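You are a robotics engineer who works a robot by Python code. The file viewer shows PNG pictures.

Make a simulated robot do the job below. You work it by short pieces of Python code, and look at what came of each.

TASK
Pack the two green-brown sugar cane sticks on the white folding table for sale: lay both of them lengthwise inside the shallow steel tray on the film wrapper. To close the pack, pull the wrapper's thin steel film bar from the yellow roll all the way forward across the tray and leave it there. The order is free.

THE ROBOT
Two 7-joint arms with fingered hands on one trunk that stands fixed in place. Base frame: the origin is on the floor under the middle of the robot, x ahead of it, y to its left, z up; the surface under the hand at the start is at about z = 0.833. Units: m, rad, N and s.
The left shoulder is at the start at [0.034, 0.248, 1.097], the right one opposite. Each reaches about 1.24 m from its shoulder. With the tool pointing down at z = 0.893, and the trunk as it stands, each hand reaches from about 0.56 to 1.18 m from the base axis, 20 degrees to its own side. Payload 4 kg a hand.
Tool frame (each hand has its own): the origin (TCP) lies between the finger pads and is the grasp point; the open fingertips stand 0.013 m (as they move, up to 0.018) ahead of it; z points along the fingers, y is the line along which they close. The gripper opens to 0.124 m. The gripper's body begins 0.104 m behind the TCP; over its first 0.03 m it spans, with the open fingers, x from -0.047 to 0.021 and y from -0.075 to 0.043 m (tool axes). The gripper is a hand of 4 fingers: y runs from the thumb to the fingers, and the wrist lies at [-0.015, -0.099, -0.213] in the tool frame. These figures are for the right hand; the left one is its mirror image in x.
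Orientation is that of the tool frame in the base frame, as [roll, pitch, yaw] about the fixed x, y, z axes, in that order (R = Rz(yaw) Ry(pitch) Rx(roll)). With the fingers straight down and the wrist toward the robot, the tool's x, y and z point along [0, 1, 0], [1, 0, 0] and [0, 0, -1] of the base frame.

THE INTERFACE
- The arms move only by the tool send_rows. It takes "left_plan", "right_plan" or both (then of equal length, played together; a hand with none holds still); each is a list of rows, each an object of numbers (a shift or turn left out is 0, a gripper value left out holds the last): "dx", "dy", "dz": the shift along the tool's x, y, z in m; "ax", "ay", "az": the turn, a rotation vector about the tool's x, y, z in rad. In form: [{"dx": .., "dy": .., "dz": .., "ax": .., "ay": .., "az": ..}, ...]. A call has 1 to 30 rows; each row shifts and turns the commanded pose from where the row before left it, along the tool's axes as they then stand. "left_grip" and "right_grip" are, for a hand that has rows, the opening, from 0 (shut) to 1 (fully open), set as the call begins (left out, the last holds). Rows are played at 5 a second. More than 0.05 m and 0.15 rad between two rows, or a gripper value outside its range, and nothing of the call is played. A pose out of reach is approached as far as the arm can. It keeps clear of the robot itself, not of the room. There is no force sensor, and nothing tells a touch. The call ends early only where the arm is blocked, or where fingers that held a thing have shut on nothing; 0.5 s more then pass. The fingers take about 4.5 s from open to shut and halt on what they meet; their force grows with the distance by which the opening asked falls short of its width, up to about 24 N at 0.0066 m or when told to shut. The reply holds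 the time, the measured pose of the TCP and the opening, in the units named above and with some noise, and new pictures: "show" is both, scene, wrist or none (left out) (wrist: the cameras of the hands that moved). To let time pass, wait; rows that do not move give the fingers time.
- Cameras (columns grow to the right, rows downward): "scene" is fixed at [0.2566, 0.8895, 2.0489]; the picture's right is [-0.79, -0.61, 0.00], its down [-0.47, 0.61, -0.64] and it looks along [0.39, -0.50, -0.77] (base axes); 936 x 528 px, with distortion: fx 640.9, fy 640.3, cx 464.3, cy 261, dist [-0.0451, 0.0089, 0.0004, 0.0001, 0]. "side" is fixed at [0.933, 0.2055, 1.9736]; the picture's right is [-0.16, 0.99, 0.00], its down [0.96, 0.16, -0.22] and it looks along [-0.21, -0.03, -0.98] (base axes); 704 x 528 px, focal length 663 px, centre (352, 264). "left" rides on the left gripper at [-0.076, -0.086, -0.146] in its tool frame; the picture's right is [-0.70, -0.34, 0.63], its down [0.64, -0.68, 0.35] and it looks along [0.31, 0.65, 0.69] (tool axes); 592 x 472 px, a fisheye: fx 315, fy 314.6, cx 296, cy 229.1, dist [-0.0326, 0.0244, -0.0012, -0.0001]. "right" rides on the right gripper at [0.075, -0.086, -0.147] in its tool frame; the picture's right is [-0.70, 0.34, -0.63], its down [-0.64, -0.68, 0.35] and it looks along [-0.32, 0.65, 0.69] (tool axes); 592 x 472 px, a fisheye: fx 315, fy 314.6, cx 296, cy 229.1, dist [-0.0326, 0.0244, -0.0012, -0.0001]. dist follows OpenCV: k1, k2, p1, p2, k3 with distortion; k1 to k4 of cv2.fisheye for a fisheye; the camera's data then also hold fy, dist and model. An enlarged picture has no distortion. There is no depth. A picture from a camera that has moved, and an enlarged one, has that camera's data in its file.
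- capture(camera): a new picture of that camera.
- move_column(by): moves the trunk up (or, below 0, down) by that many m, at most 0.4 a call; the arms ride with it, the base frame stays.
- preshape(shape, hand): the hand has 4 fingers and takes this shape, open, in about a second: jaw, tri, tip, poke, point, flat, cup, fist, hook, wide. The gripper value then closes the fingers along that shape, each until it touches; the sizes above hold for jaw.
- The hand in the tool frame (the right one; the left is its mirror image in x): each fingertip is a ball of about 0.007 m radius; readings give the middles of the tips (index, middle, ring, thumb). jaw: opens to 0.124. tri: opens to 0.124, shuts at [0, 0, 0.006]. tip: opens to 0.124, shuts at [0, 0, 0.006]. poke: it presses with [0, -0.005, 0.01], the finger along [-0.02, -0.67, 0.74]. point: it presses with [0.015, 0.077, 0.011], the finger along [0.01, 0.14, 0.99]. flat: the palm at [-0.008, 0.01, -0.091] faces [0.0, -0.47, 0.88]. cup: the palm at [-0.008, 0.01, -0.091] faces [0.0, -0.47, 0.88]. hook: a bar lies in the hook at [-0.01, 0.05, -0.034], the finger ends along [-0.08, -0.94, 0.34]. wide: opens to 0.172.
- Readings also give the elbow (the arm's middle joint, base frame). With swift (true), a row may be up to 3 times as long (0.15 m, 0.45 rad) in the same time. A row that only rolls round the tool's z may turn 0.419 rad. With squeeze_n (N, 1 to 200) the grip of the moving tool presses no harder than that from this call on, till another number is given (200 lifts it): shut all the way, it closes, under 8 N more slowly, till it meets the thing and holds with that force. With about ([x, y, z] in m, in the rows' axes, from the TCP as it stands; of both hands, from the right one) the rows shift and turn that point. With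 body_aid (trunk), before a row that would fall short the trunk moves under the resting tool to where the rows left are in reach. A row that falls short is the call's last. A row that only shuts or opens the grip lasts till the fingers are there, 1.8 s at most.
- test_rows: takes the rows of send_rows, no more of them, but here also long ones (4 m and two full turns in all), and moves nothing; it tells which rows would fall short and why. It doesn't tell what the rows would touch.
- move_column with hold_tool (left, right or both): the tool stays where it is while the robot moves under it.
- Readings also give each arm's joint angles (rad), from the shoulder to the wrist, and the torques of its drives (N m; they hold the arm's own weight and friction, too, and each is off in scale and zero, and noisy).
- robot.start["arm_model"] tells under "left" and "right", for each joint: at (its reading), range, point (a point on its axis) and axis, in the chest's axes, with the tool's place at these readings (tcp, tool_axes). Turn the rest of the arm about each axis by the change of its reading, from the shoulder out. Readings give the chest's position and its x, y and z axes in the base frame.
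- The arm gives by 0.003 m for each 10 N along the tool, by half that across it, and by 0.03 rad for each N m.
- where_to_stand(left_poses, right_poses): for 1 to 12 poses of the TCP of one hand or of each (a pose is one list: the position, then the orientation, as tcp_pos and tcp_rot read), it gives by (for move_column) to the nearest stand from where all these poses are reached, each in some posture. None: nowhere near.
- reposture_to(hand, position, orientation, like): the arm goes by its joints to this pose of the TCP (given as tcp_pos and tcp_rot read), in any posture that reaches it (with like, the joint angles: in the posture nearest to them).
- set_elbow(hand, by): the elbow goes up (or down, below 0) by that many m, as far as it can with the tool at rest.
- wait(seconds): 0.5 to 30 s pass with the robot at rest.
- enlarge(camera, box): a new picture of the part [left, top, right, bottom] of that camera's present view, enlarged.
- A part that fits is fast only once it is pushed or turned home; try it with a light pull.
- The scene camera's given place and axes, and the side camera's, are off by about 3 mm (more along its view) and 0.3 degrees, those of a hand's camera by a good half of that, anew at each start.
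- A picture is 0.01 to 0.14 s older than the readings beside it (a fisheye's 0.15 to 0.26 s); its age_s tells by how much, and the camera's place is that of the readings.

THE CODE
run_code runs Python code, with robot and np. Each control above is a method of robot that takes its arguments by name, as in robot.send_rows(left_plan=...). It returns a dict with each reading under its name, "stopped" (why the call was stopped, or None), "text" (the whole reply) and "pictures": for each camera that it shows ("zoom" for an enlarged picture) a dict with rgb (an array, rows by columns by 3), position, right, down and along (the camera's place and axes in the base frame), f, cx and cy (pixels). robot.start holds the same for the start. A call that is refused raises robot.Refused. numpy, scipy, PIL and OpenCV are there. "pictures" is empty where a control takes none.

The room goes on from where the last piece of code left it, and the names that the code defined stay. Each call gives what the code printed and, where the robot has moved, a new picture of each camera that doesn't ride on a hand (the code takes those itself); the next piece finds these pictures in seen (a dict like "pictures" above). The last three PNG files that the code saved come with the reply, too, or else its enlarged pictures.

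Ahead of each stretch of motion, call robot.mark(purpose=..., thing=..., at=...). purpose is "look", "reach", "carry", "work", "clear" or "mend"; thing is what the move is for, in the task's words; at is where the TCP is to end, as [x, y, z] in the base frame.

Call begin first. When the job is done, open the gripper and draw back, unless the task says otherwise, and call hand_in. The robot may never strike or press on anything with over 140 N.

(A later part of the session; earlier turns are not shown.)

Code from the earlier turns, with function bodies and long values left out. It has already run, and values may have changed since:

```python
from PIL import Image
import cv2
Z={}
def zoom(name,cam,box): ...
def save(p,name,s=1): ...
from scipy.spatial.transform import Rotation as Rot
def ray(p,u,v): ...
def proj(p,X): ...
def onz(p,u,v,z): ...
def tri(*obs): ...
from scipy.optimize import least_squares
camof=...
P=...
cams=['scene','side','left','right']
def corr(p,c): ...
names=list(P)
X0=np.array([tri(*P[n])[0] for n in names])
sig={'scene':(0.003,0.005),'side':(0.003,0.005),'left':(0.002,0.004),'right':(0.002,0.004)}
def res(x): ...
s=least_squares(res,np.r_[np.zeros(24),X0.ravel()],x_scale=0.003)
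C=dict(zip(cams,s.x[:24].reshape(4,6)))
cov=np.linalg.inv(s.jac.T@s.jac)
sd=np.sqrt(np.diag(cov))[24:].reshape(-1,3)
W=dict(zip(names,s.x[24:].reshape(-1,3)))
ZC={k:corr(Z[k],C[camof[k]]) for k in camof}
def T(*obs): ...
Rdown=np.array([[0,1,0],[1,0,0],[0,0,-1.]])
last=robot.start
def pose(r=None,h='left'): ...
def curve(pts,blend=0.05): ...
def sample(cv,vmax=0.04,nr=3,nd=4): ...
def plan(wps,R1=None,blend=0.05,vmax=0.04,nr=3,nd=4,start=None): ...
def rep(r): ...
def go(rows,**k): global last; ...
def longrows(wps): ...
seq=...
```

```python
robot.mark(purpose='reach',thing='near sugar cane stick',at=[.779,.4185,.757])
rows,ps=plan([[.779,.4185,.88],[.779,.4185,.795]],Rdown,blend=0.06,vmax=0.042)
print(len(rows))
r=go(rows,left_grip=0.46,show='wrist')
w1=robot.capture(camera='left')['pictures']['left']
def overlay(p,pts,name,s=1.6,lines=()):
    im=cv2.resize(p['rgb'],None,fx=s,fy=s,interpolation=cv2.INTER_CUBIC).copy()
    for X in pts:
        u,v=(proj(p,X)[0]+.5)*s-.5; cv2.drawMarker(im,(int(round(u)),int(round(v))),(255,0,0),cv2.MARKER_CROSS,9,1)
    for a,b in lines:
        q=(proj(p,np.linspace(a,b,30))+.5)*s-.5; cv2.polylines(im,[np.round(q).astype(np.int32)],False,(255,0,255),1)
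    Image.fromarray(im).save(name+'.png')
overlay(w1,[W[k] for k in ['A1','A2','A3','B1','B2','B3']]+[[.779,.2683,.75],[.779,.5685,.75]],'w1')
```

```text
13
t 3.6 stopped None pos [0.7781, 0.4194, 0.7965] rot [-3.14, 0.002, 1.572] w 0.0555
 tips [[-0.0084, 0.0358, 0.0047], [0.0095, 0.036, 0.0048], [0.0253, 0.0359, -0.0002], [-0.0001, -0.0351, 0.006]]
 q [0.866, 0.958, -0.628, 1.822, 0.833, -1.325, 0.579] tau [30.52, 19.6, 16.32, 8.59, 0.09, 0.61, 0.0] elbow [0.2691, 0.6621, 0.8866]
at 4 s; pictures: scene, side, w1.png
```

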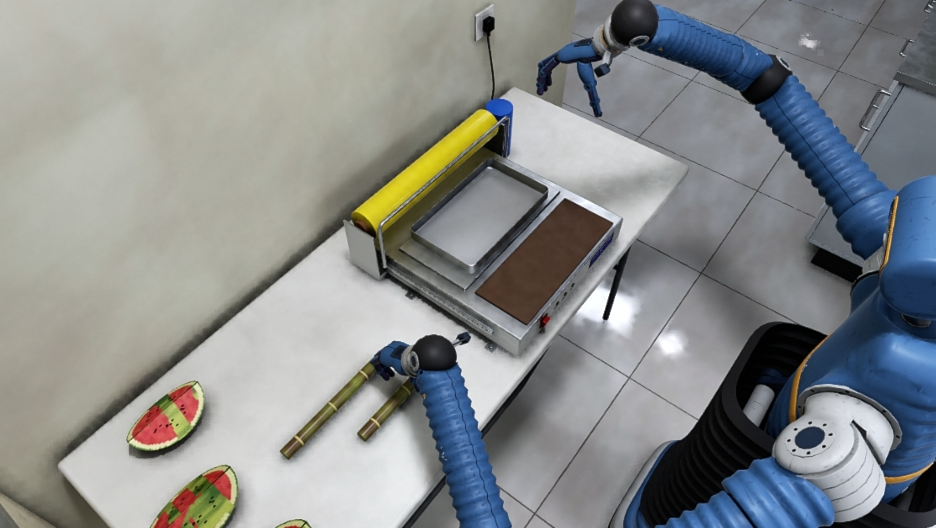

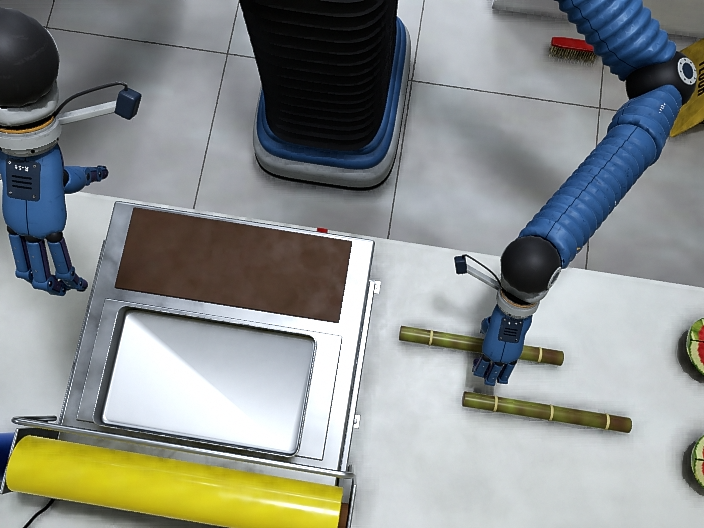

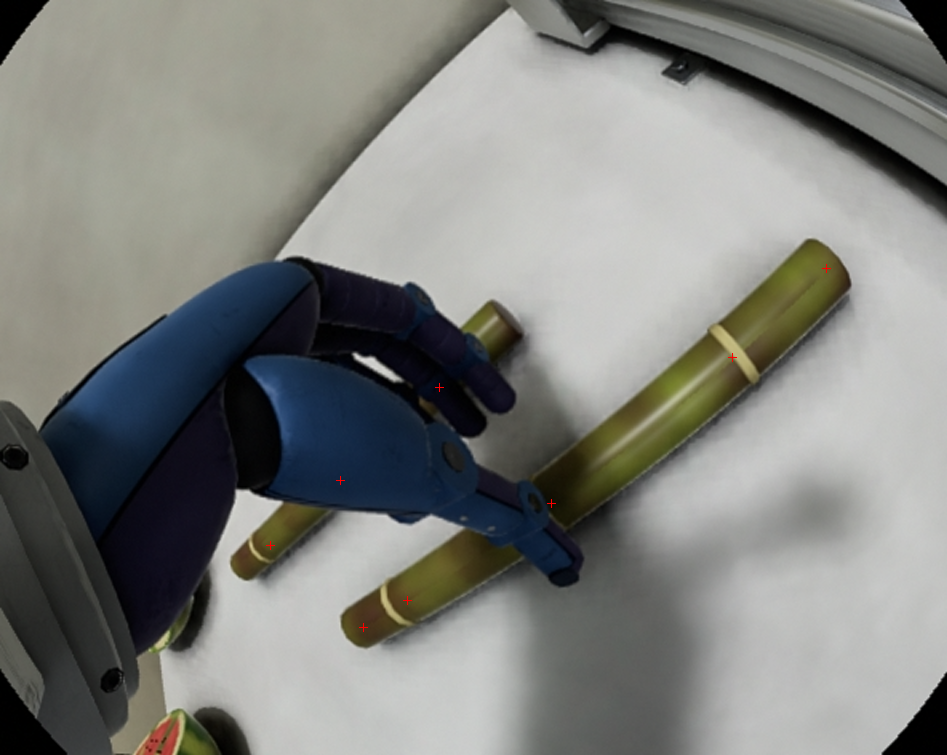

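```python
print(tri((w1,734/1.6,353/1.6),(ZC['f'],125,149),(ZC['e'],726,110)))
print(tri((w1,397/1.6,603/1.6),(ZC['f'],418,196),(ZC['e'],505,348)))
rows,ps=plan([[.779,.4185,.754]],Rdown,vmax=0.02,nr=1,nd=2)
r=go(rows)
r=go([{}],left_grip=0.0,show='wrist')
w2=robot.capture(camera='left')['pictures']['left']
overlay(w2,[W[k] for k in ['A1','A2','A3','B1','B2','B3']]+[[.779,.2683,.75],[.779,.5685,.75]],'w2')
save(zoom('s2','side',[385,270,645,460]),'s2')
```

```text
(array([0.7787, 0.3249, 0.7517]), array([0.0011, 0.0009, 0.0003]))
(array([0.7785, 0.5275, 0.7543]), array([0.0022, 0.0029, 0.0012]))
t 4.8 stopped None pos [0.7797, 0.417, 0.7544] rot [3.136, -0.003, 1.569] w 0.0555
 tips [[-0.0084, 0.0358, 0.0047], [0.0095, 0.036, 0.0048], [0.0253, 0.0359, -0.0002], [-0.0001, -0.0351, 0.006]]
 q [0.827, 0.958, -0.66, 1.806, 0.794, -1.257, 0.592] tau [30.61, 18.98, 15.89, 8.69, -0.04, 0.78, -0.03] elbow [0.2616, 0.6592, 0.8769]
t 6.7 stopped None pos [0.7794, 0.4167, 0.7547] rot [3.138, -0.002, 1.567] w 0.0249
 tips [[-0.0081, 0.0222, 0.005], [0.0088, 0.0222, 0.0046], [0.026, 0.023, 0.0013], [0.0013, -0.0172, 0.0072]]
 q [0.827, 0.958, -0.66, 1.806, 0.796, -1.257, 0.59] tau [30.34, 20.06, 16.34, 8.29, 0.04, 0.77, 0.02] elbow [0.2616, 0.6592, 0.8769]
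at 7 s; pictures: scene, side, w2.png, s2.png
```

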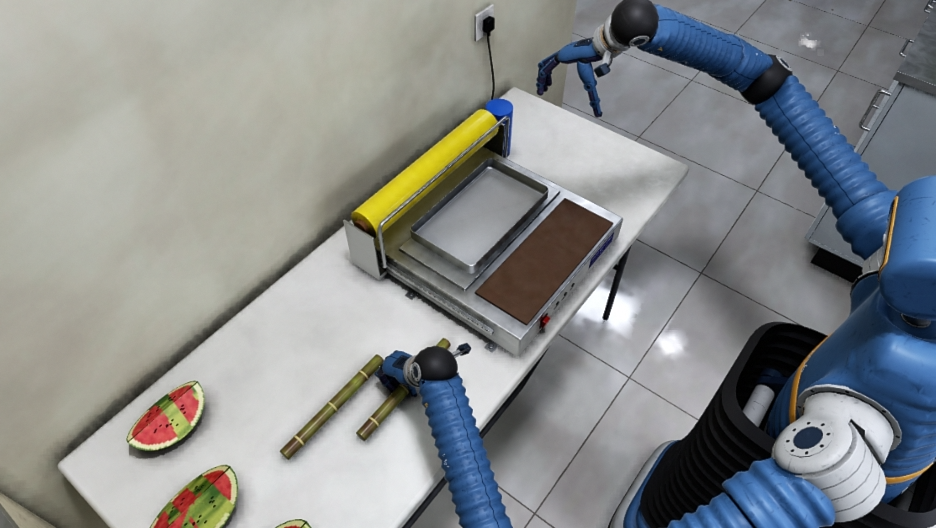

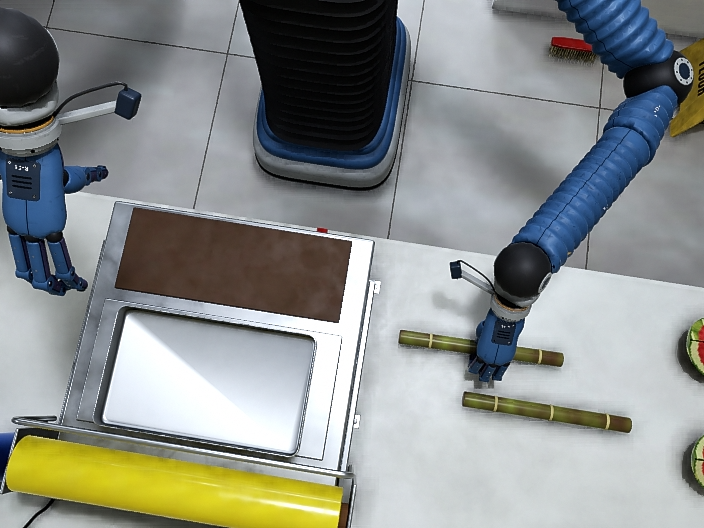

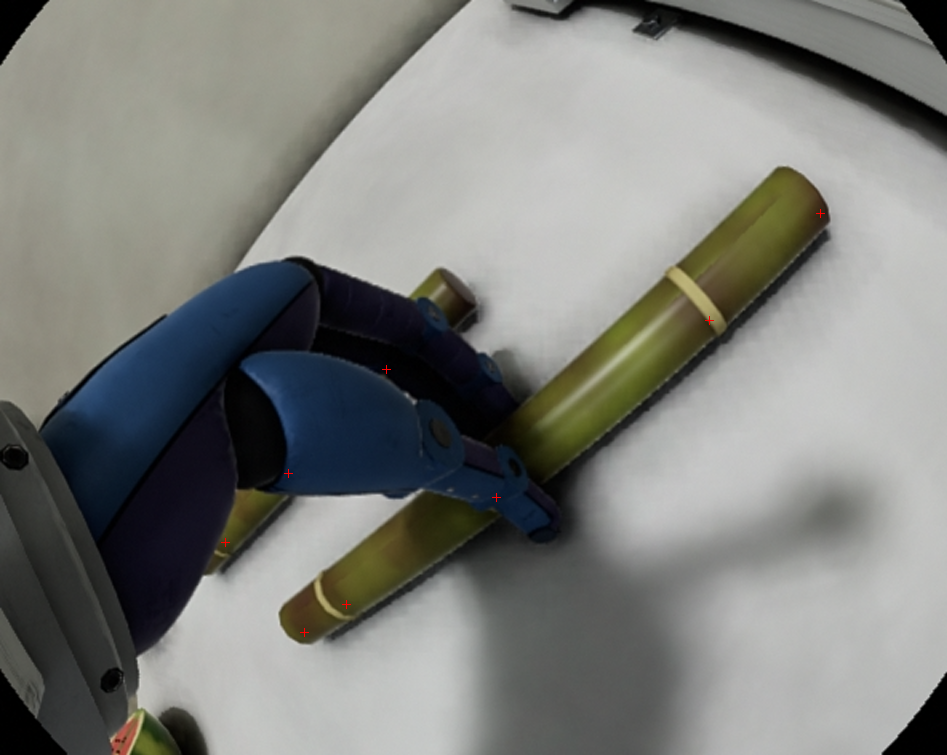

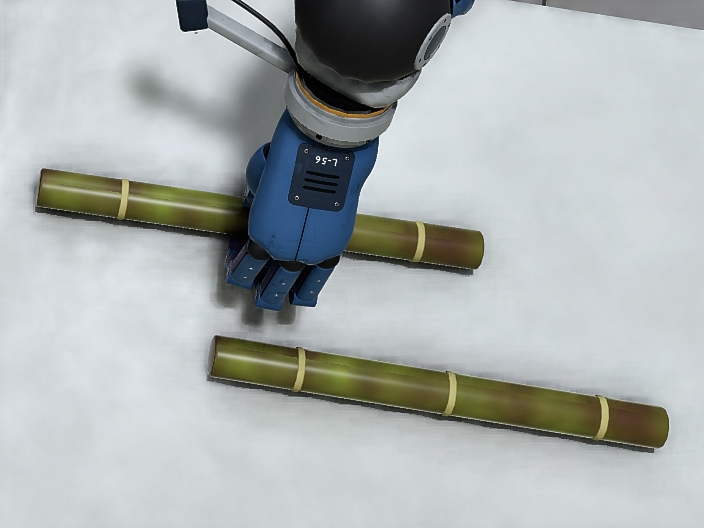

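```python
s2=corr(Z['s2'],C['side'])
p,R=pose()
for nm,(u,v),(a,b) in [('pip',(432,315),(234,247)),('dip',(490,368),(230,277))]:
    X,e=tri((w2,u/1.6,v/1.6),(s2,a,b)); print(nm,R.T@(X-p),e)
    o,d=ray(w2,u/1.6,v/1.6); o=R.T@(o-p); d=R.T@d
    for xx in (-0.015,-0.02,-0.025): print('   ',o+d*(xx-o[0])/d[0])
for z in (0.76,0.78,0.8,0.82): print(z,R.T@(onz(s2,268,309,z)-p))
save(zoom('s3','scene',[360,320,480,420]),'s3')
```

```text
pip [-0.0244  0.0331 -0.0511] [0.0025 0.0025]
    [-0.015   0.0624 -0.0275]
    [-0.02    0.0503 -0.0373]
    [-0.025   0.0381 -0.0471]
dip [-0.014   0.0472  0.0014] [0.0004 0.0004]
    [-0.015   0.0459 -0.    ]
    [-0.02    0.0351 -0.0121]
    [-0.025   0.0243 -0.0242]
0.76 [ 0.0128  0.0646 -0.005 ]
0.78 [ 0.0091  0.0661 -0.025 ]
0.8 [ 0.0054  0.0677 -0.045 ]
0.82 [ 0.0017  0.0692 -0.065 ]
at 7 s; pictures: s3.png
```

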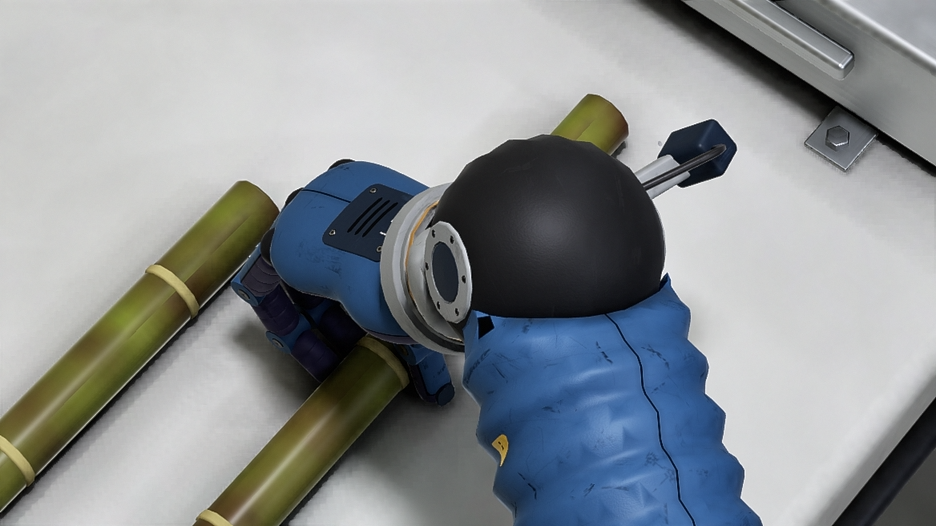

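```python
save(zoom('w3','left',[220,160,400,360]),'w3',1.5)
save(zoom('s4','scene',[520,30,620,125]),'s4')
save(zoom('r4','right',[190,150,420,430]),'r4',1.5)
```

```text
at 7 s; pictures: w3.png, s4.png, r4.png
```

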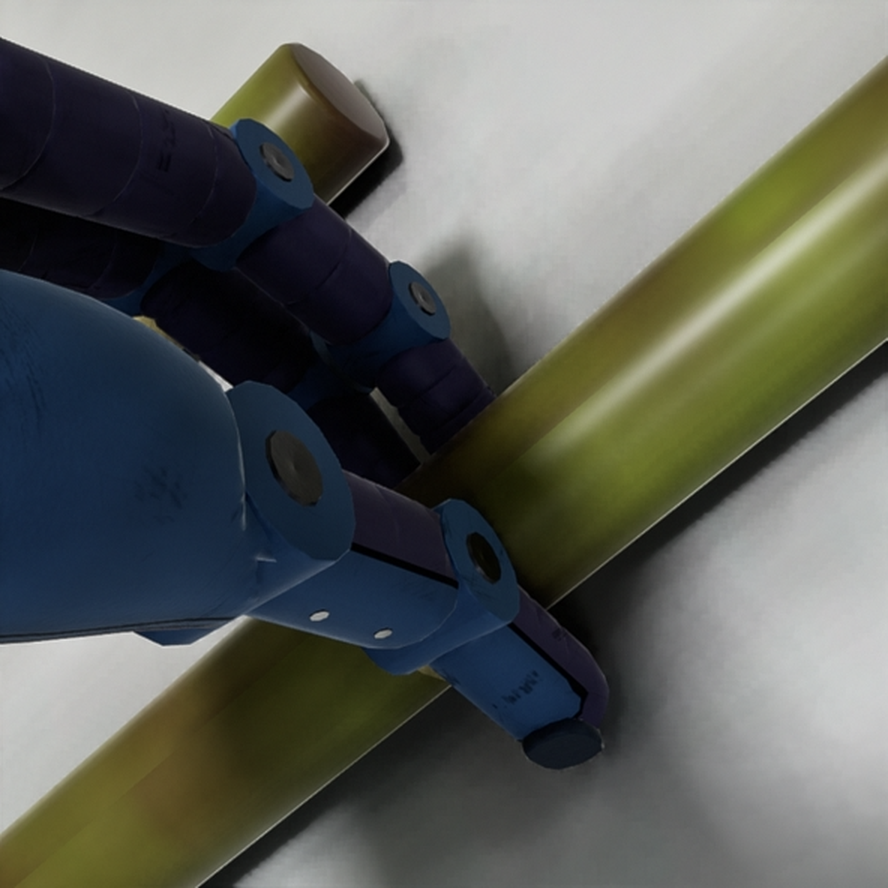

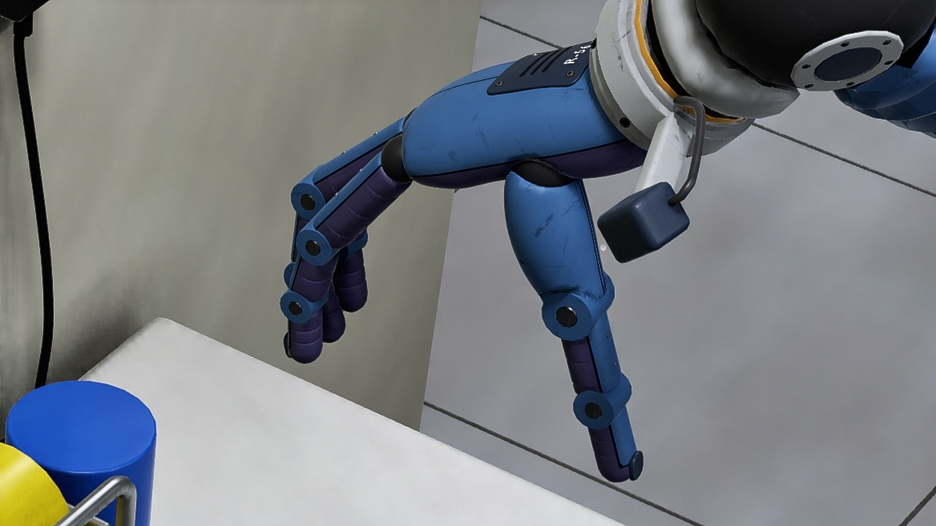

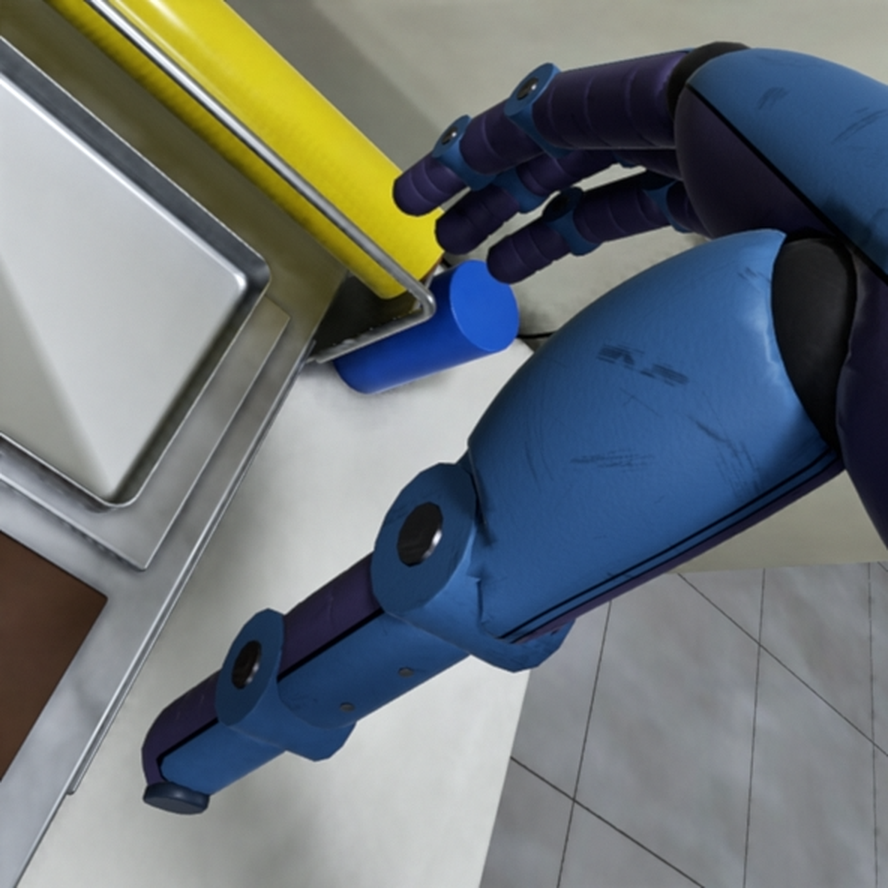

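```python
pr,Rr=pose(last,'right')
s4=corr(Z['s4'],C['scene'])
for nm,a,b in [('pip',(313,246),(528,88)),('dip',(295,308),(448,136)),('tip',(304,345),(418,190)),('tmcp',(566,316),(419,533)),('tip_j',(593,409),(245,664)),('ttip',(616,462),(180,752))]:
    X,e=tri((s4,*a),(Z['r4'],b[0]/1.5,b[1]/1.5)); print(nm,Rr.T@(X-pr),e)
print(proj(Z['r4'],pr+np.array(last['right_fingertips'])@Rr.T)*1.5)
print(proj(s4,pr+np.array(last['right_fingertips'])@Rr.T))
p,R=pose()
print(proj(Z['w3'],p+np.array(last['left_fingertips'])@R.T)*1.5)
for nm,(u,v),xs in [('pip',(276,160),(-.018,-.02,-.022)),('dip',(422,297),(-.015,-.017,-.019)),('tmcp',(294,466),(-.010,-.013,-.016,-.02)),('tip_j',(483,556),(-.007,-.009,-.012))]:
    o,d=ray(Z['w3'],u/1.5,v/1.5); o=R.T@(o-p); d=R.T@d
    print(nm,[o+d*(xx-o[0])/d[0] for xx in xs])
```

```text
pip [ 0.0181  0.0632 -0.0467] [0.0012 0.0012]
dip [ 0.0166  0.0689 -0.0155] [0.0011 0.0011]
tip [0.0084 0.0677 0.0055] [0.0006 0.0006]
tmcp [ 0.0194 -0.047  -0.0653] [0. 0.]
tip_j [ 0.0131 -0.0611 -0.0266] [0.0006 0.0006]
ttip [ 0.0042 -0.071  -0.0012] [0.0002 0.0002]
[[424.654  184.8717]
 [463.4741 227.951 ]
 [518.1391 254.0872]
 [200.8313 751.6717]]
[[302.0853 342.7901]
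 [326.5111 325.3047]
 [347.8285 291.8978]
 [616.1204 458.7661]]
[[461.6133 446.4241]
 [382.8526 511.0298]
 [293.0332 565.8357]
 [530.9774 711.3621]]
pip [array([-0.018 ,  0.058 , -0.0312]), array([-0.02  ,  0.053 , -0.0352]), array([-0.022 ,  0.048 , -0.0392])]
dip [array([-0.015 ,  0.0477,  0.0021]), array([-0.017 ,  0.0433, -0.0028]), array([-0.019 ,  0.039 , -0.0078])]
tmcp [array([-0.01  ,  0.0005, -0.0441]), array([-0.013 , -0.0034, -0.0488]), array([-0.016 , -0.0073, -0.0534]), array([-0.02  , -0.0125, -0.0597])]
tip_j [array([-0.007 ,  0.0004, -0.0027]), array([-0.009 , -0.002 , -0.0068]), array([-0.012 , -0.0058, -0.0131])]
at 7 s; pictures: none, as the robot has not moved
```

```python
robot.mark(purpose='carry',thing='near sugar cane stick into the steel tray',at=[.871,-.043,.856])
rows,ps=plan([[.779,.417,.93],[.871,-.043,.93],[.871,-.043,.905]],Rdown,blend=[0.10,0.04],vmax=0.04)
print(ps)
r=go(rows)
w4=robot.capture(camera='left')['pictures']['left']; save(w4,'w4',1.6)
save(zoom('s5','side',[60,270,360,495]),'s5')
save(zoom('r5','right',[0,90,280,370]),'r5',1.5)
zoom('s6','scene',[390,140,590,300]);
```

```text
[[ 0.7794  0.4167  0.7647]
 [ 0.7793  0.4168  0.7847]
 [ 0.7793  0.4168  0.8147]
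 [ 0.7795  0.4151  0.8546]
 [ 0.782   0.4024  0.8921]
 [ 0.7877  0.3737  0.9187]
 [ 0.7952  0.3361  0.9291]
 [ 0.803   0.2969  0.93  ]
 [ 0.8109  0.2577  0.93  ]
 [ 0.8187  0.2185  0.93  ]
 [ 0.8265  0.1793  0.93  ]
 [ 0.8344  0.14    0.93  ]
 [ 0.8422  0.1008  0.93  ]
 [ 0.8501  0.0616  0.93  ]
 [ 0.8579  0.0224  0.93  ]
 [ 0.8642 -0.009   0.9299]
 [ 0.8687 -0.0317  0.9246]
 [ 0.8708 -0.0418  0.9129]
 [ 0.871  -0.043   0.905 ]]
t 11.6 stopped None pos [0.8695, -0.043, 0.9036] rot [3.139, -0.002, 1.572] w 0.026
 tips [[-0.0081, 0.0222, 0.005], [0.0088, 0.0222, 0.0046], [0.0249, 0.0232, 0.0001], [0.0009, -0.0157, 0.008]]
 q [1.299, 0.225, -0.946, 1.508, 0.55, -1.658, 0.89] tau [48.79, -2.88, 14.54, 9.59, -0.33, 0.6, -0.04] elbow [0.518, 0.335, 0.9227]
at 12 s; pictures: scene, side, w4.png, s5.png, r5.png
```

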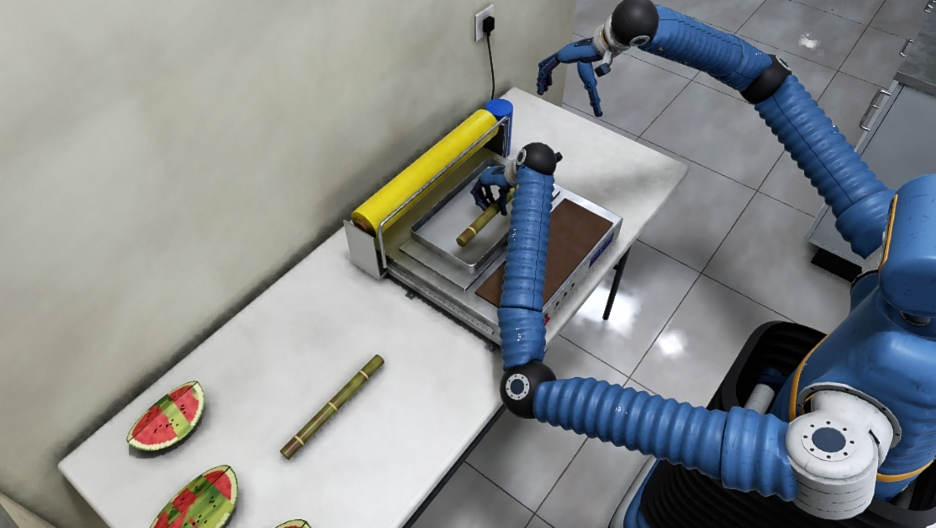

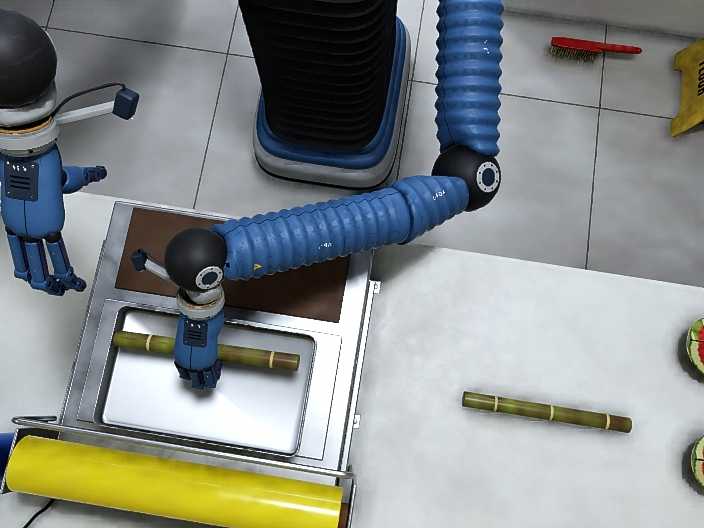

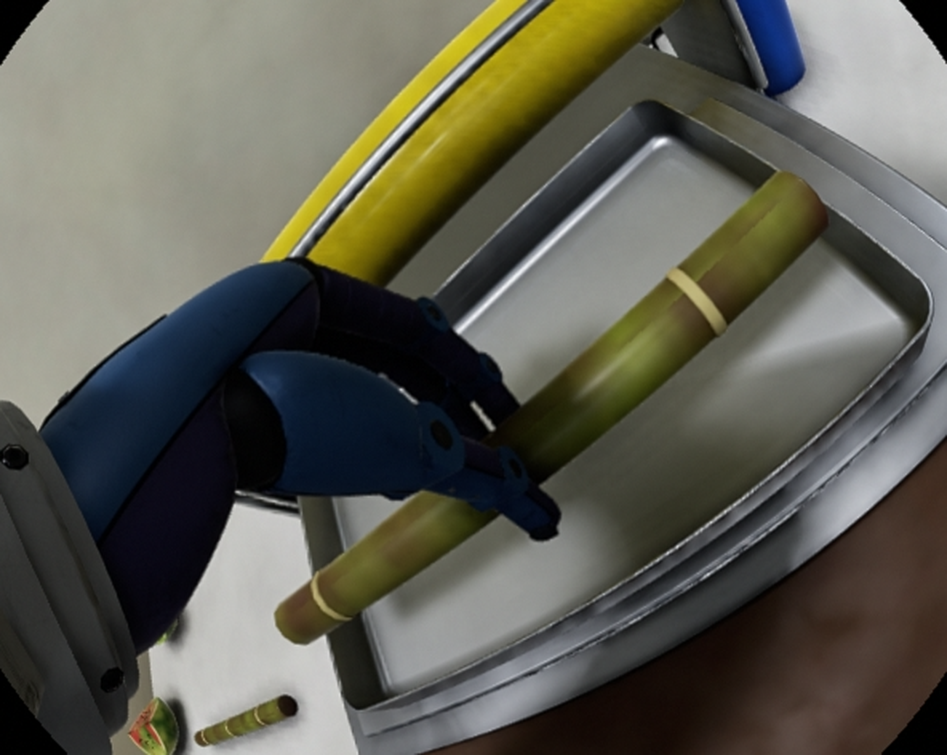

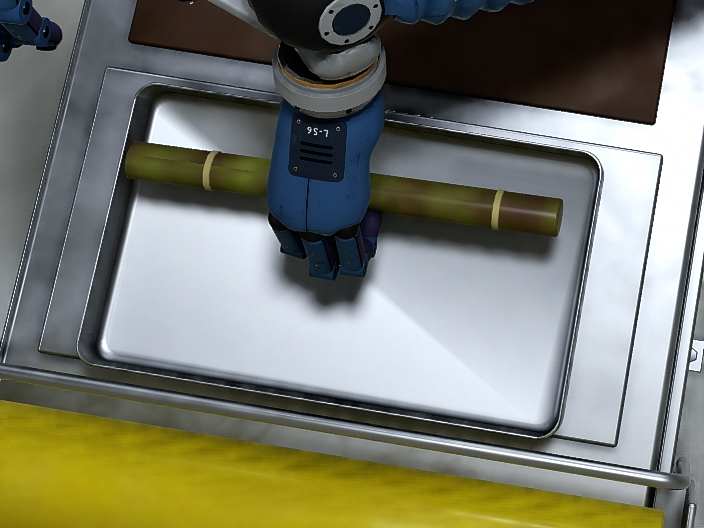

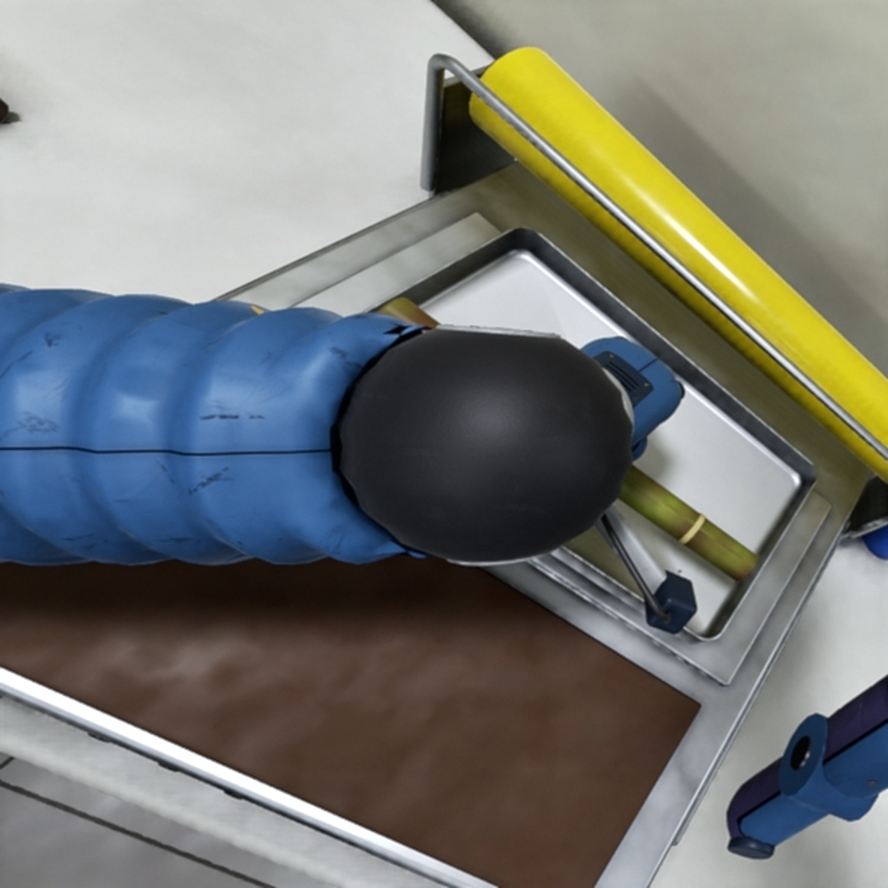

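```python
s5=corr(Z['s5'],C['side'])
a,e=tri((w4,697/1.6,301/1.6),(s5,213,171)); print(a,e)
b,e=tri((w4,334/1.6,594/1.6),(s5,498,211)); print(b,e)
print(onz(s5,131,161,a[2]),onz(s5,560,218,b[2]))
print('yaw',np.degrees(np.arctan2(b[0]-a[0],b[1]-a[1])))
print('rim', tri((w4,646/1.6,100/1.6),(ZC['d'],415,193),(ZC['b'],414,387)), tri((w4,933/1.6,303/1.6),(s5,142,88)))
print('q4', tri((w4,709/1.6,99/1.6),(ZC['d'],337,176),(ZC['b'],453,392)))
# bar height from the hand camera, at x=1.023
for u,v in [(400,130),(470,60),(330,215)]:
    o,d=ray(w4,u/1.6,v/1.6); print(o+d*(1.023-o[0])/d[0])
save(Z['s6'],'s6')
save(zoom('w5','left',[150,0,450,200]),'w5',1.5)
```

```text
[ 0.8763 -0.137   0.8969] [0.0007 0.0007]
[0.8723 0.0643 0.9054] [0.0008 0.0008]
[ 0.8781 -0.1937  0.8969] [0.8712 0.1064 0.9054]
yaw -1.1411644971718464
rim (array([ 1.0162, -0.2094,  0.8664]), array([0.0013, 0.0019, 0.0007])) (array([ 0.8239, -0.2106,  0.8644]), array([0.0006, 0.0006]))
q4 (array([ 1.018 , -0.2512,  0.8324]), array([0.0005, 0.0004, 0.0005]))
[ 1.023  -0.0989  0.9557]
[ 1.023  -0.1487  0.9554]
[ 1.023  -0.0412  0.9537]
at 12 s; pictures: s6.png, w5.png
```

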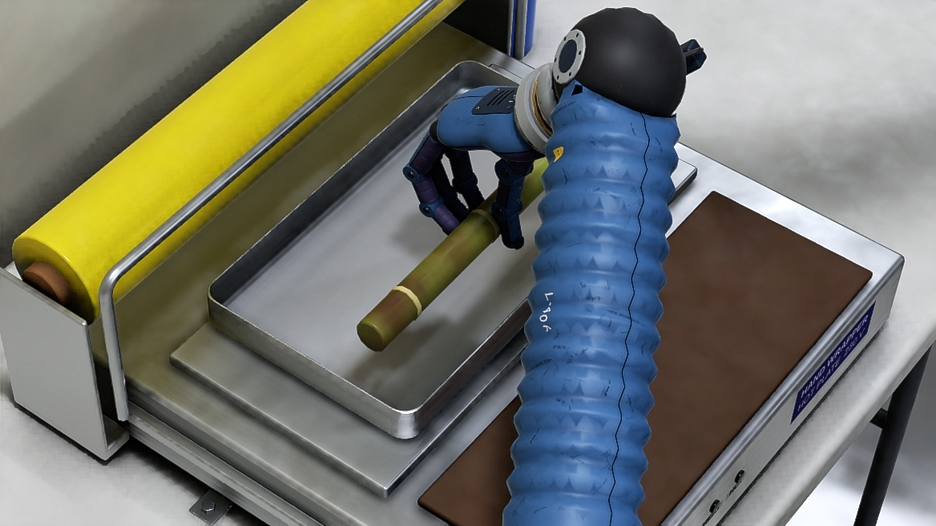

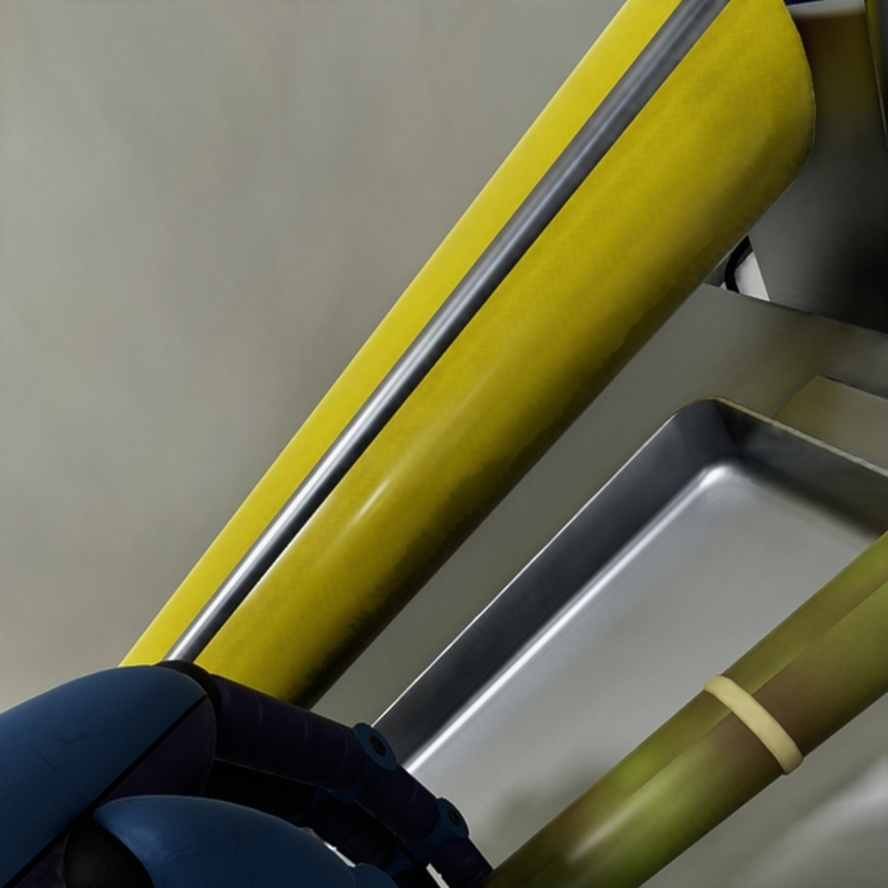

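```python
R1=Rot.from_euler('xz',[-1.2,-1.1],degrees=True).as_matrix()@pose()[1]
rows,ps=plan([[.872,-.042,.855]],R1,vmax=0.018,nr=1,nd=3)
r=go(rows)
w6=robot.capture(camera='left')['pictures']['left']; save(w6,'w6',1.6)
robot.mark(purpose='clear',thing='near sugar cane stick',at=[.872,-.042,.92])
r=go([{}],left_grip=0.42)
w7=robot.capture(camera='left')['pictures']['left']; save(w7,'w7',1.6)
save(zoom('s6','scene',[390,140,590,300]),'s6')
```

```text
t 13.1 stopped None pos [0.8722, -0.0421, 0.8562] rot [3.138, 0.017, 1.551] w 0.0253
 tips [[-0.0082, 0.0231, 0.0048], [0.0088, 0.0222, 0.0046], [0.0259, 0.023, 0.0016], [-0.0001, -0.0165, 0.0076]]
 q [1.239, 0.236, -0.953, 1.504, 0.527, -1.583, 0.883] tau [45.75, -2.24, 13.39, 9.32, -0.29, 0.54, -0.07] elbow [0.5044, 0.3403, 0.8951]
t 15.8 stopped None pos [0.8726, -0.0419, 0.8556] rot [-3.139, 0.02, 1.553] w 0.0519
 tips [[-0.0074, 0.0326, 0.0052], [0.0092, 0.0328, 0.0054], [0.0261, 0.0329, -0.0001], [-0.0008, -0.0335, 0.0061]]
 q [1.237, 0.237, -0.948, 1.501, 0.534, -1.585, 0.88] tau [45.33, -2.03, 13.25, 10.63, -0.17, 0.59, -0.04] elbow [0.5061, 0.3415, 0.8913]
at 16 s; pictures: scene, side, w6.png, w7.png, s6.png
```

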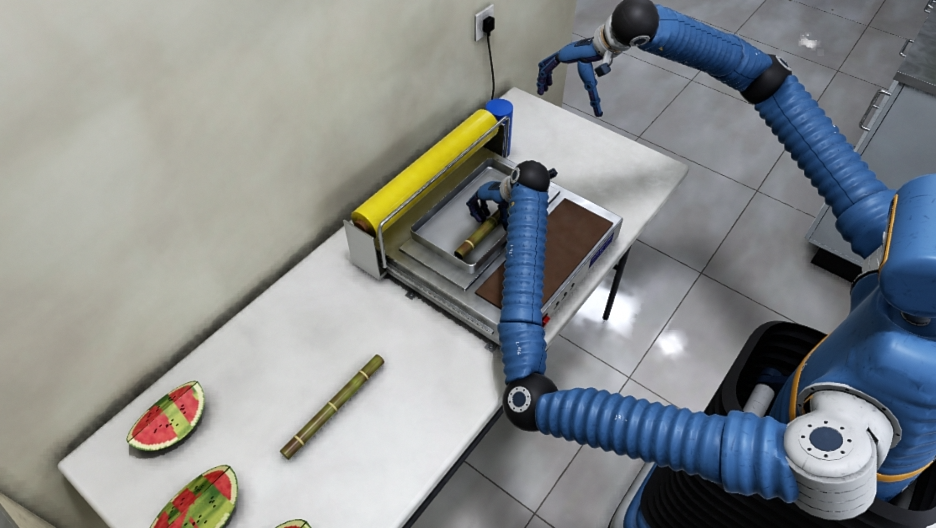

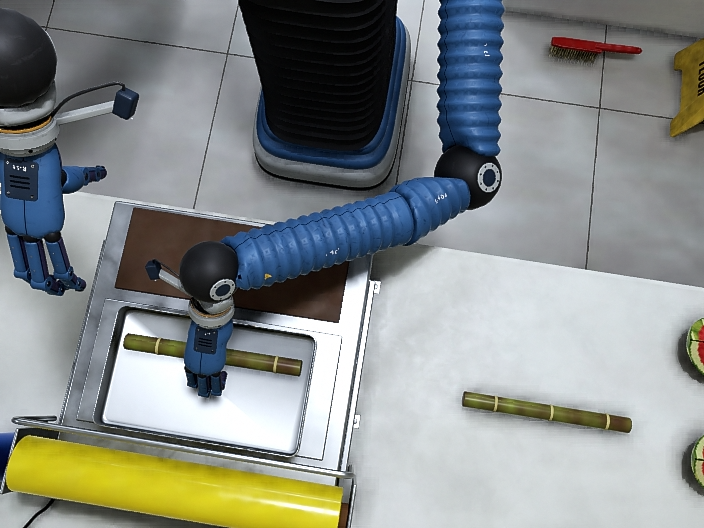

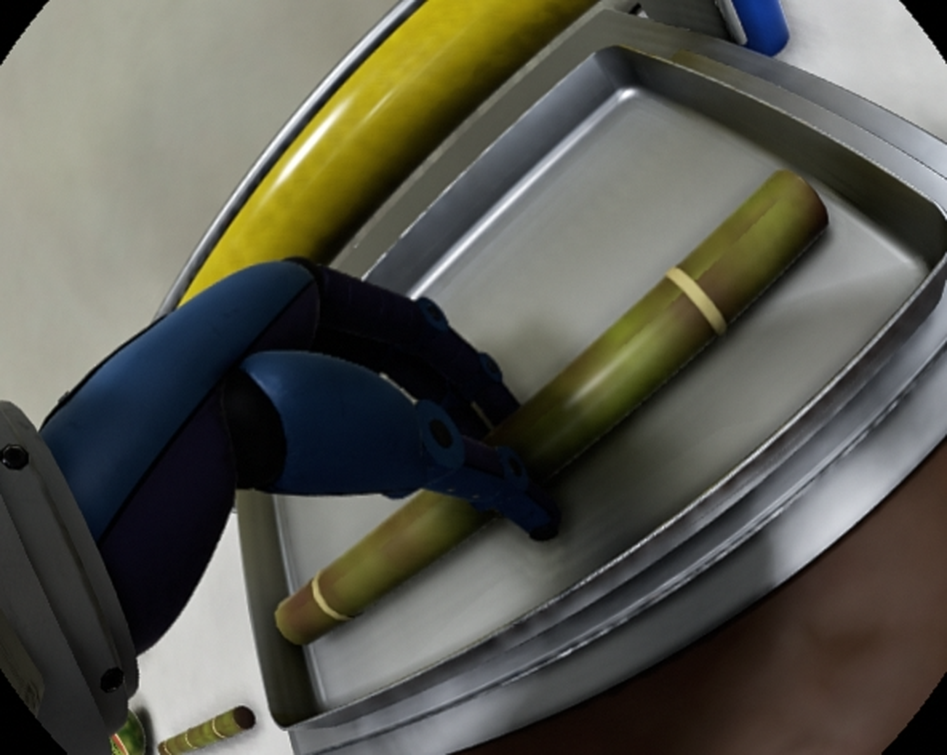

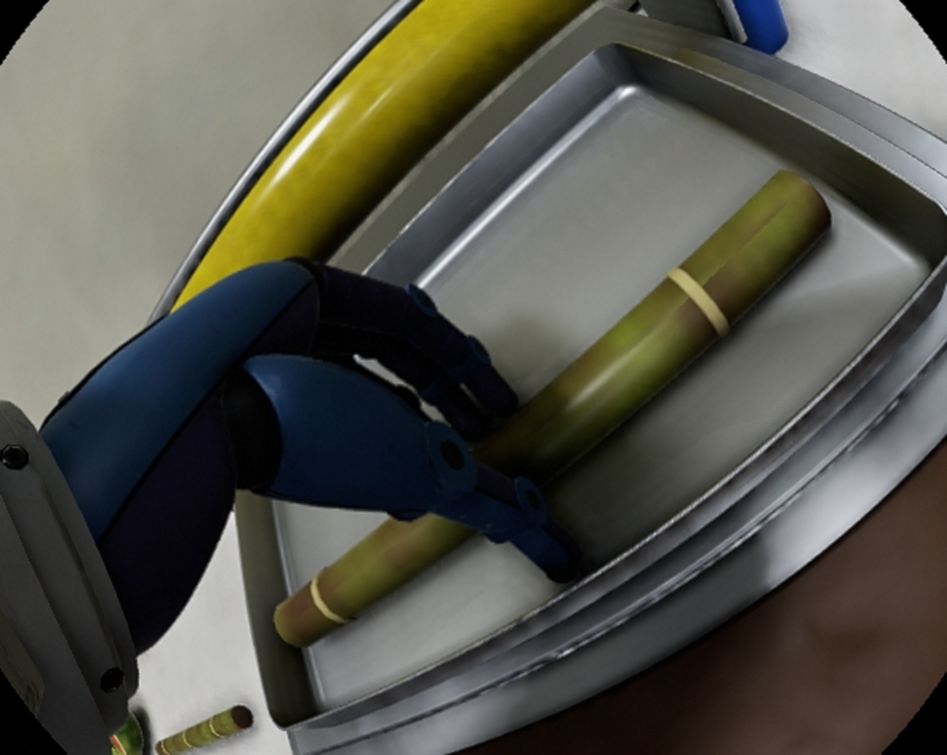

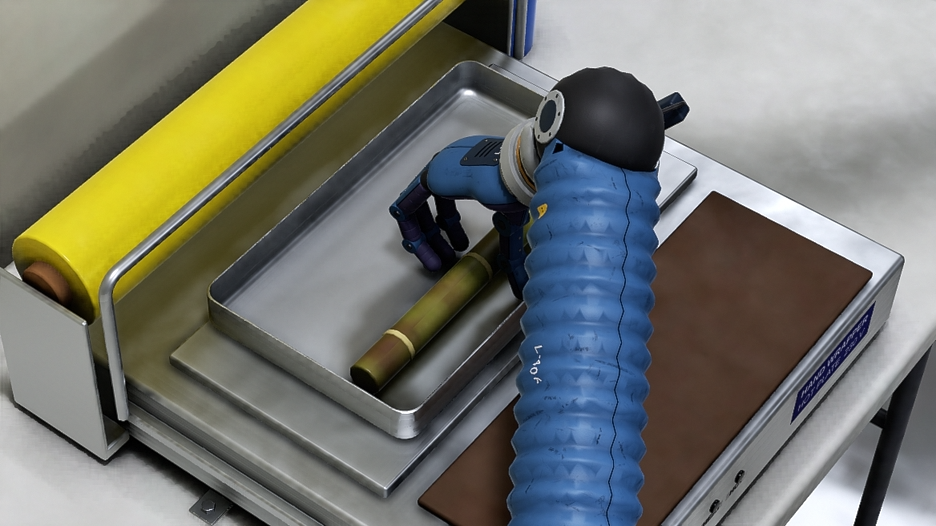

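```python
robot.mark(purpose='reach',thing='second sugar cane stick',at=[.878,.548,.754])
rows,ps=plan([[.8726,-.042,.925],[.876,.25,.925],[.878,.548,.86],[.878,.548,.754]],Rdown,blend=[0.035,0.1,0.06],vmax=0.042,nr=3,nd=5)
print(ps)
r=go(rows)
w8=robot.capture(camera='left')['pictures']['left']
overlay(w8,[W[k] for k in ['B1','B2','B3']]+[[.88,.3985,.75],[.88,.6985,.75]],'w8')
```

```text
[[ 0.8726 -0.0419  0.8659]
 [ 0.8726 -0.0419  0.8865]
 [ 0.8727 -0.0339  0.9155]
 [ 0.8731  0.0048  0.925 ]
 [ 0.8736  0.0459  0.925 ]
 [ 0.8741  0.0871  0.925 ]
 [ 0.8746  0.1283  0.925 ]
 [ 0.8751  0.1695  0.9248]
 [ 0.8755  0.2106  0.923 ]
 [ 0.8759  0.2516  0.9194]
 [ 0.8762  0.2924  0.914 ]
 [ 0.8766  0.3329  0.9068]
 [ 0.8768  0.3732  0.8981]
 [ 0.8771  0.4134  0.8894]
 [ 0.8774  0.4537  0.8806]
 [ 0.8776  0.4939  0.8717]
 [ 0.8779  0.5296  0.8523]
 [ 0.878   0.5456  0.8224]
 [ 0.878   0.548   0.7952]
 [ 0.878   0.548   0.7746]
 [ 0.878   0.548   0.7609]
 [ 0.878   0.548   0.754 ]]
t 21.4 stopped None pos [0.879, 0.5491, 0.7533] rot [-3.141, 0.002, 1.569] w 0.0531
 tips [[-0.0074, 0.0326, 0.0052], [0.0092, 0.0328, 0.0054], [0.0261, 0.0329, -0.0001], [-0.0008, -0.0335, 0.0061]]
 q [0.953, 0.897, -0.634, 1.391, 0.927, -1.148, 0.244] tau [34.85, 19.5, 14.78, 10.02, 0.38, 0.64, -0.08] elbow [0.3062, 0.6387, 0.8919]
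at 21 s; pictures: scene, side, w8.png
```

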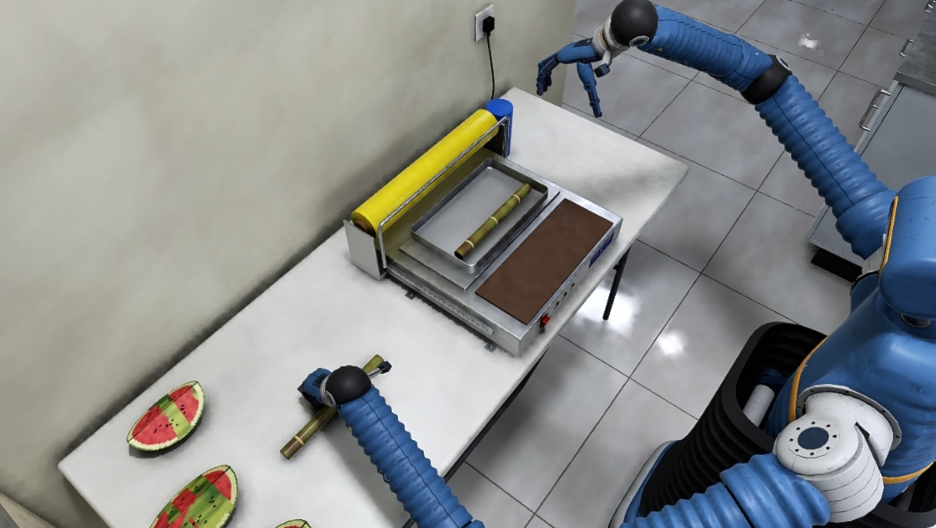

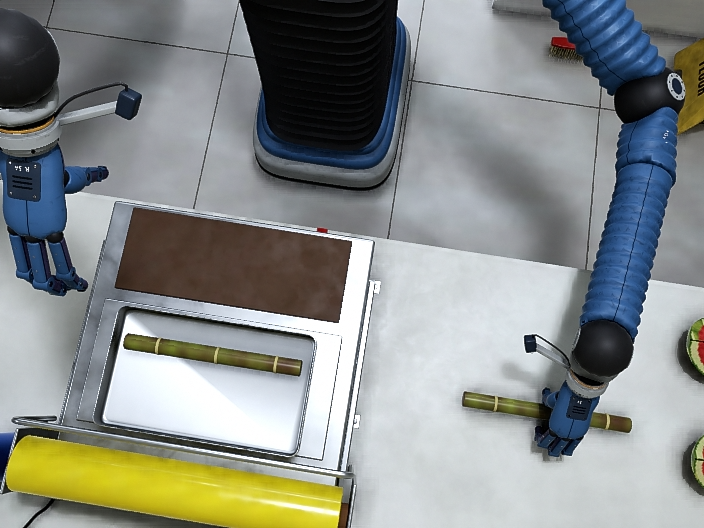

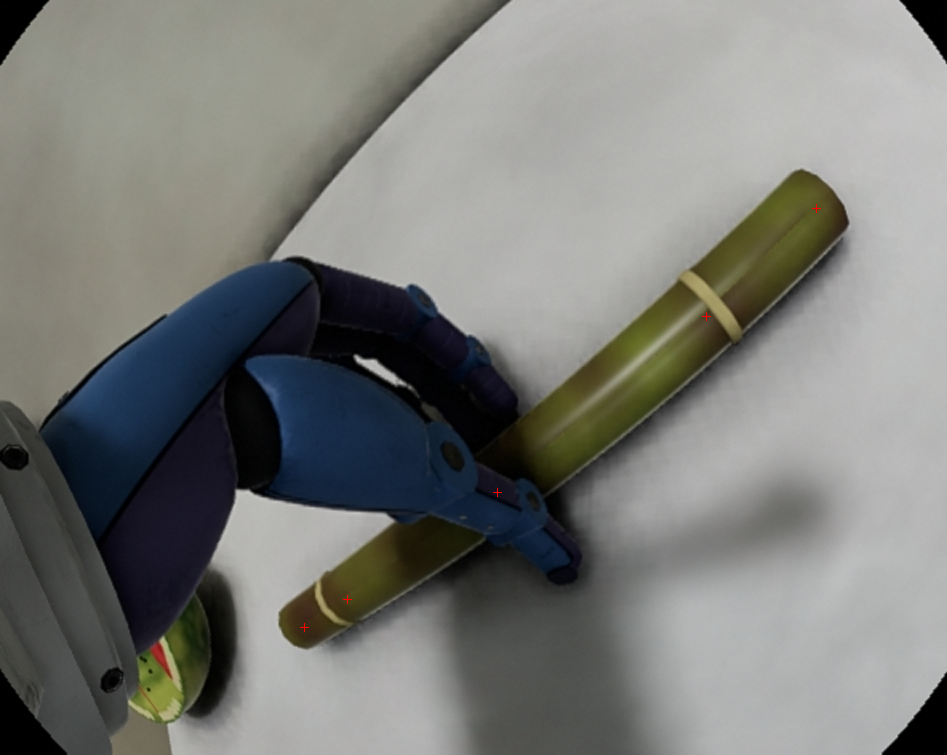

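```python
sd=corr(seen['side'],C['side']); print('cane A', onz(sd,125,341,.85),onz(sd,301,368,.85))
r=go([{}],left_grip=0.0)
w9=robot.capture(camera='left')['pictures']['left']
if 0.022<r['left_grip_width']<0.03:
    robot.mark(purpose='carry',thing='second sugar cane stick into the steel tray',at=[.942,-.042,.854])
    p,_=pose()
    rows,ps=plan([[p[0],p[1],.84],[.889,.40,.925],[.928,-.042,.925],[.932,-.042,.90]],R1,blend=[0.06,0.08,0.04],vmax=0.04)
    print(ps)
    r=go(rows)
w10=robot.capture(camera='left')['pictures']['left']; save(w10,'w10',1.6)
save(zoom('s7','side',[60,270,360,495]),'s7')
save(zoom('s8','scene',[390,140,590,300]),'s8')
```

```text
cane A [ 0.8773 -0.1947  0.85  ] [0.8757 0.1069 0.85  ]
t 23.3 stopped None pos [0.8786, 0.5492, 0.7535] rot [-3.139, 0.002, 1.569] w 0.0264
 tips [[-0.0083, 0.021, 0.0055], [0.0085, 0.0211, 0.0055], [0.0252, 0.0213, -0.0003], [-0.0005, -0.0175, 0.0073]]
 q [0.953, 0.897, -0.634, 1.391, 0.927, -1.15, 0.244] tau [35.21, 18.64, 14.1, 9.16, 0.12, 0.86, 0.05] elbow [0.3062, 0.6387, 0.8919]
[[ 0.8786  0.5492  0.763 ]
 [ 0.8786  0.5492  0.7819]
 [ 0.8789  0.5454  0.8101]
 [ 0.88    0.5284  0.8437]
 [ 0.882   0.4998  0.8681]
 [ 0.8843  0.4669  0.8869]
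 [ 0.8868  0.4328  0.9033]
 [ 0.8896  0.3969  0.9152]
 [ 0.8926  0.3599  0.9225]
 [ 0.8959  0.3222  0.925 ]
 [ 0.8992  0.2844  0.925 ]
 [ 0.9025  0.2466  0.925 ]
 [ 0.9059  0.2088  0.925 ]
 [ 0.9092  0.171   0.925 ]
 [ 0.9125  0.1333  0.925 ]
 [ 0.9159  0.0955  0.925 ]
 [ 0.9192  0.0577  0.925 ]
 [ 0.9225  0.0199  0.925 ]
 [ 0.9253 -0.0103  0.9247]
 [ 0.9281 -0.0319  0.9188]
 [ 0.9307 -0.041   0.9074]
 [ 0.932  -0.042   0.9   ]]
t 28.9 stopped None pos [0.9339, -0.0421, 0.8994] rot [3.134, 0.02, 1.553] w 0.0267
 tips [[-0.0083, 0.021, 0.0055], [0.0085, 0.0211, 0.0055], [0.0256, 0.021, 0.0015], [-0.0005, -0.0175, 0.0073]]
 q [1.332, 0.178, -0.927, 1.318, 0.557, -1.532, 0.798] tau [50.13, -1.73, 14.19, 10.92, -0.2, 0.73, -0.09] elbow [0.5279, 0.3124, 0.9353]
at 29 s; pictures: scene, side, w10.png, s7.png, s8.png
```

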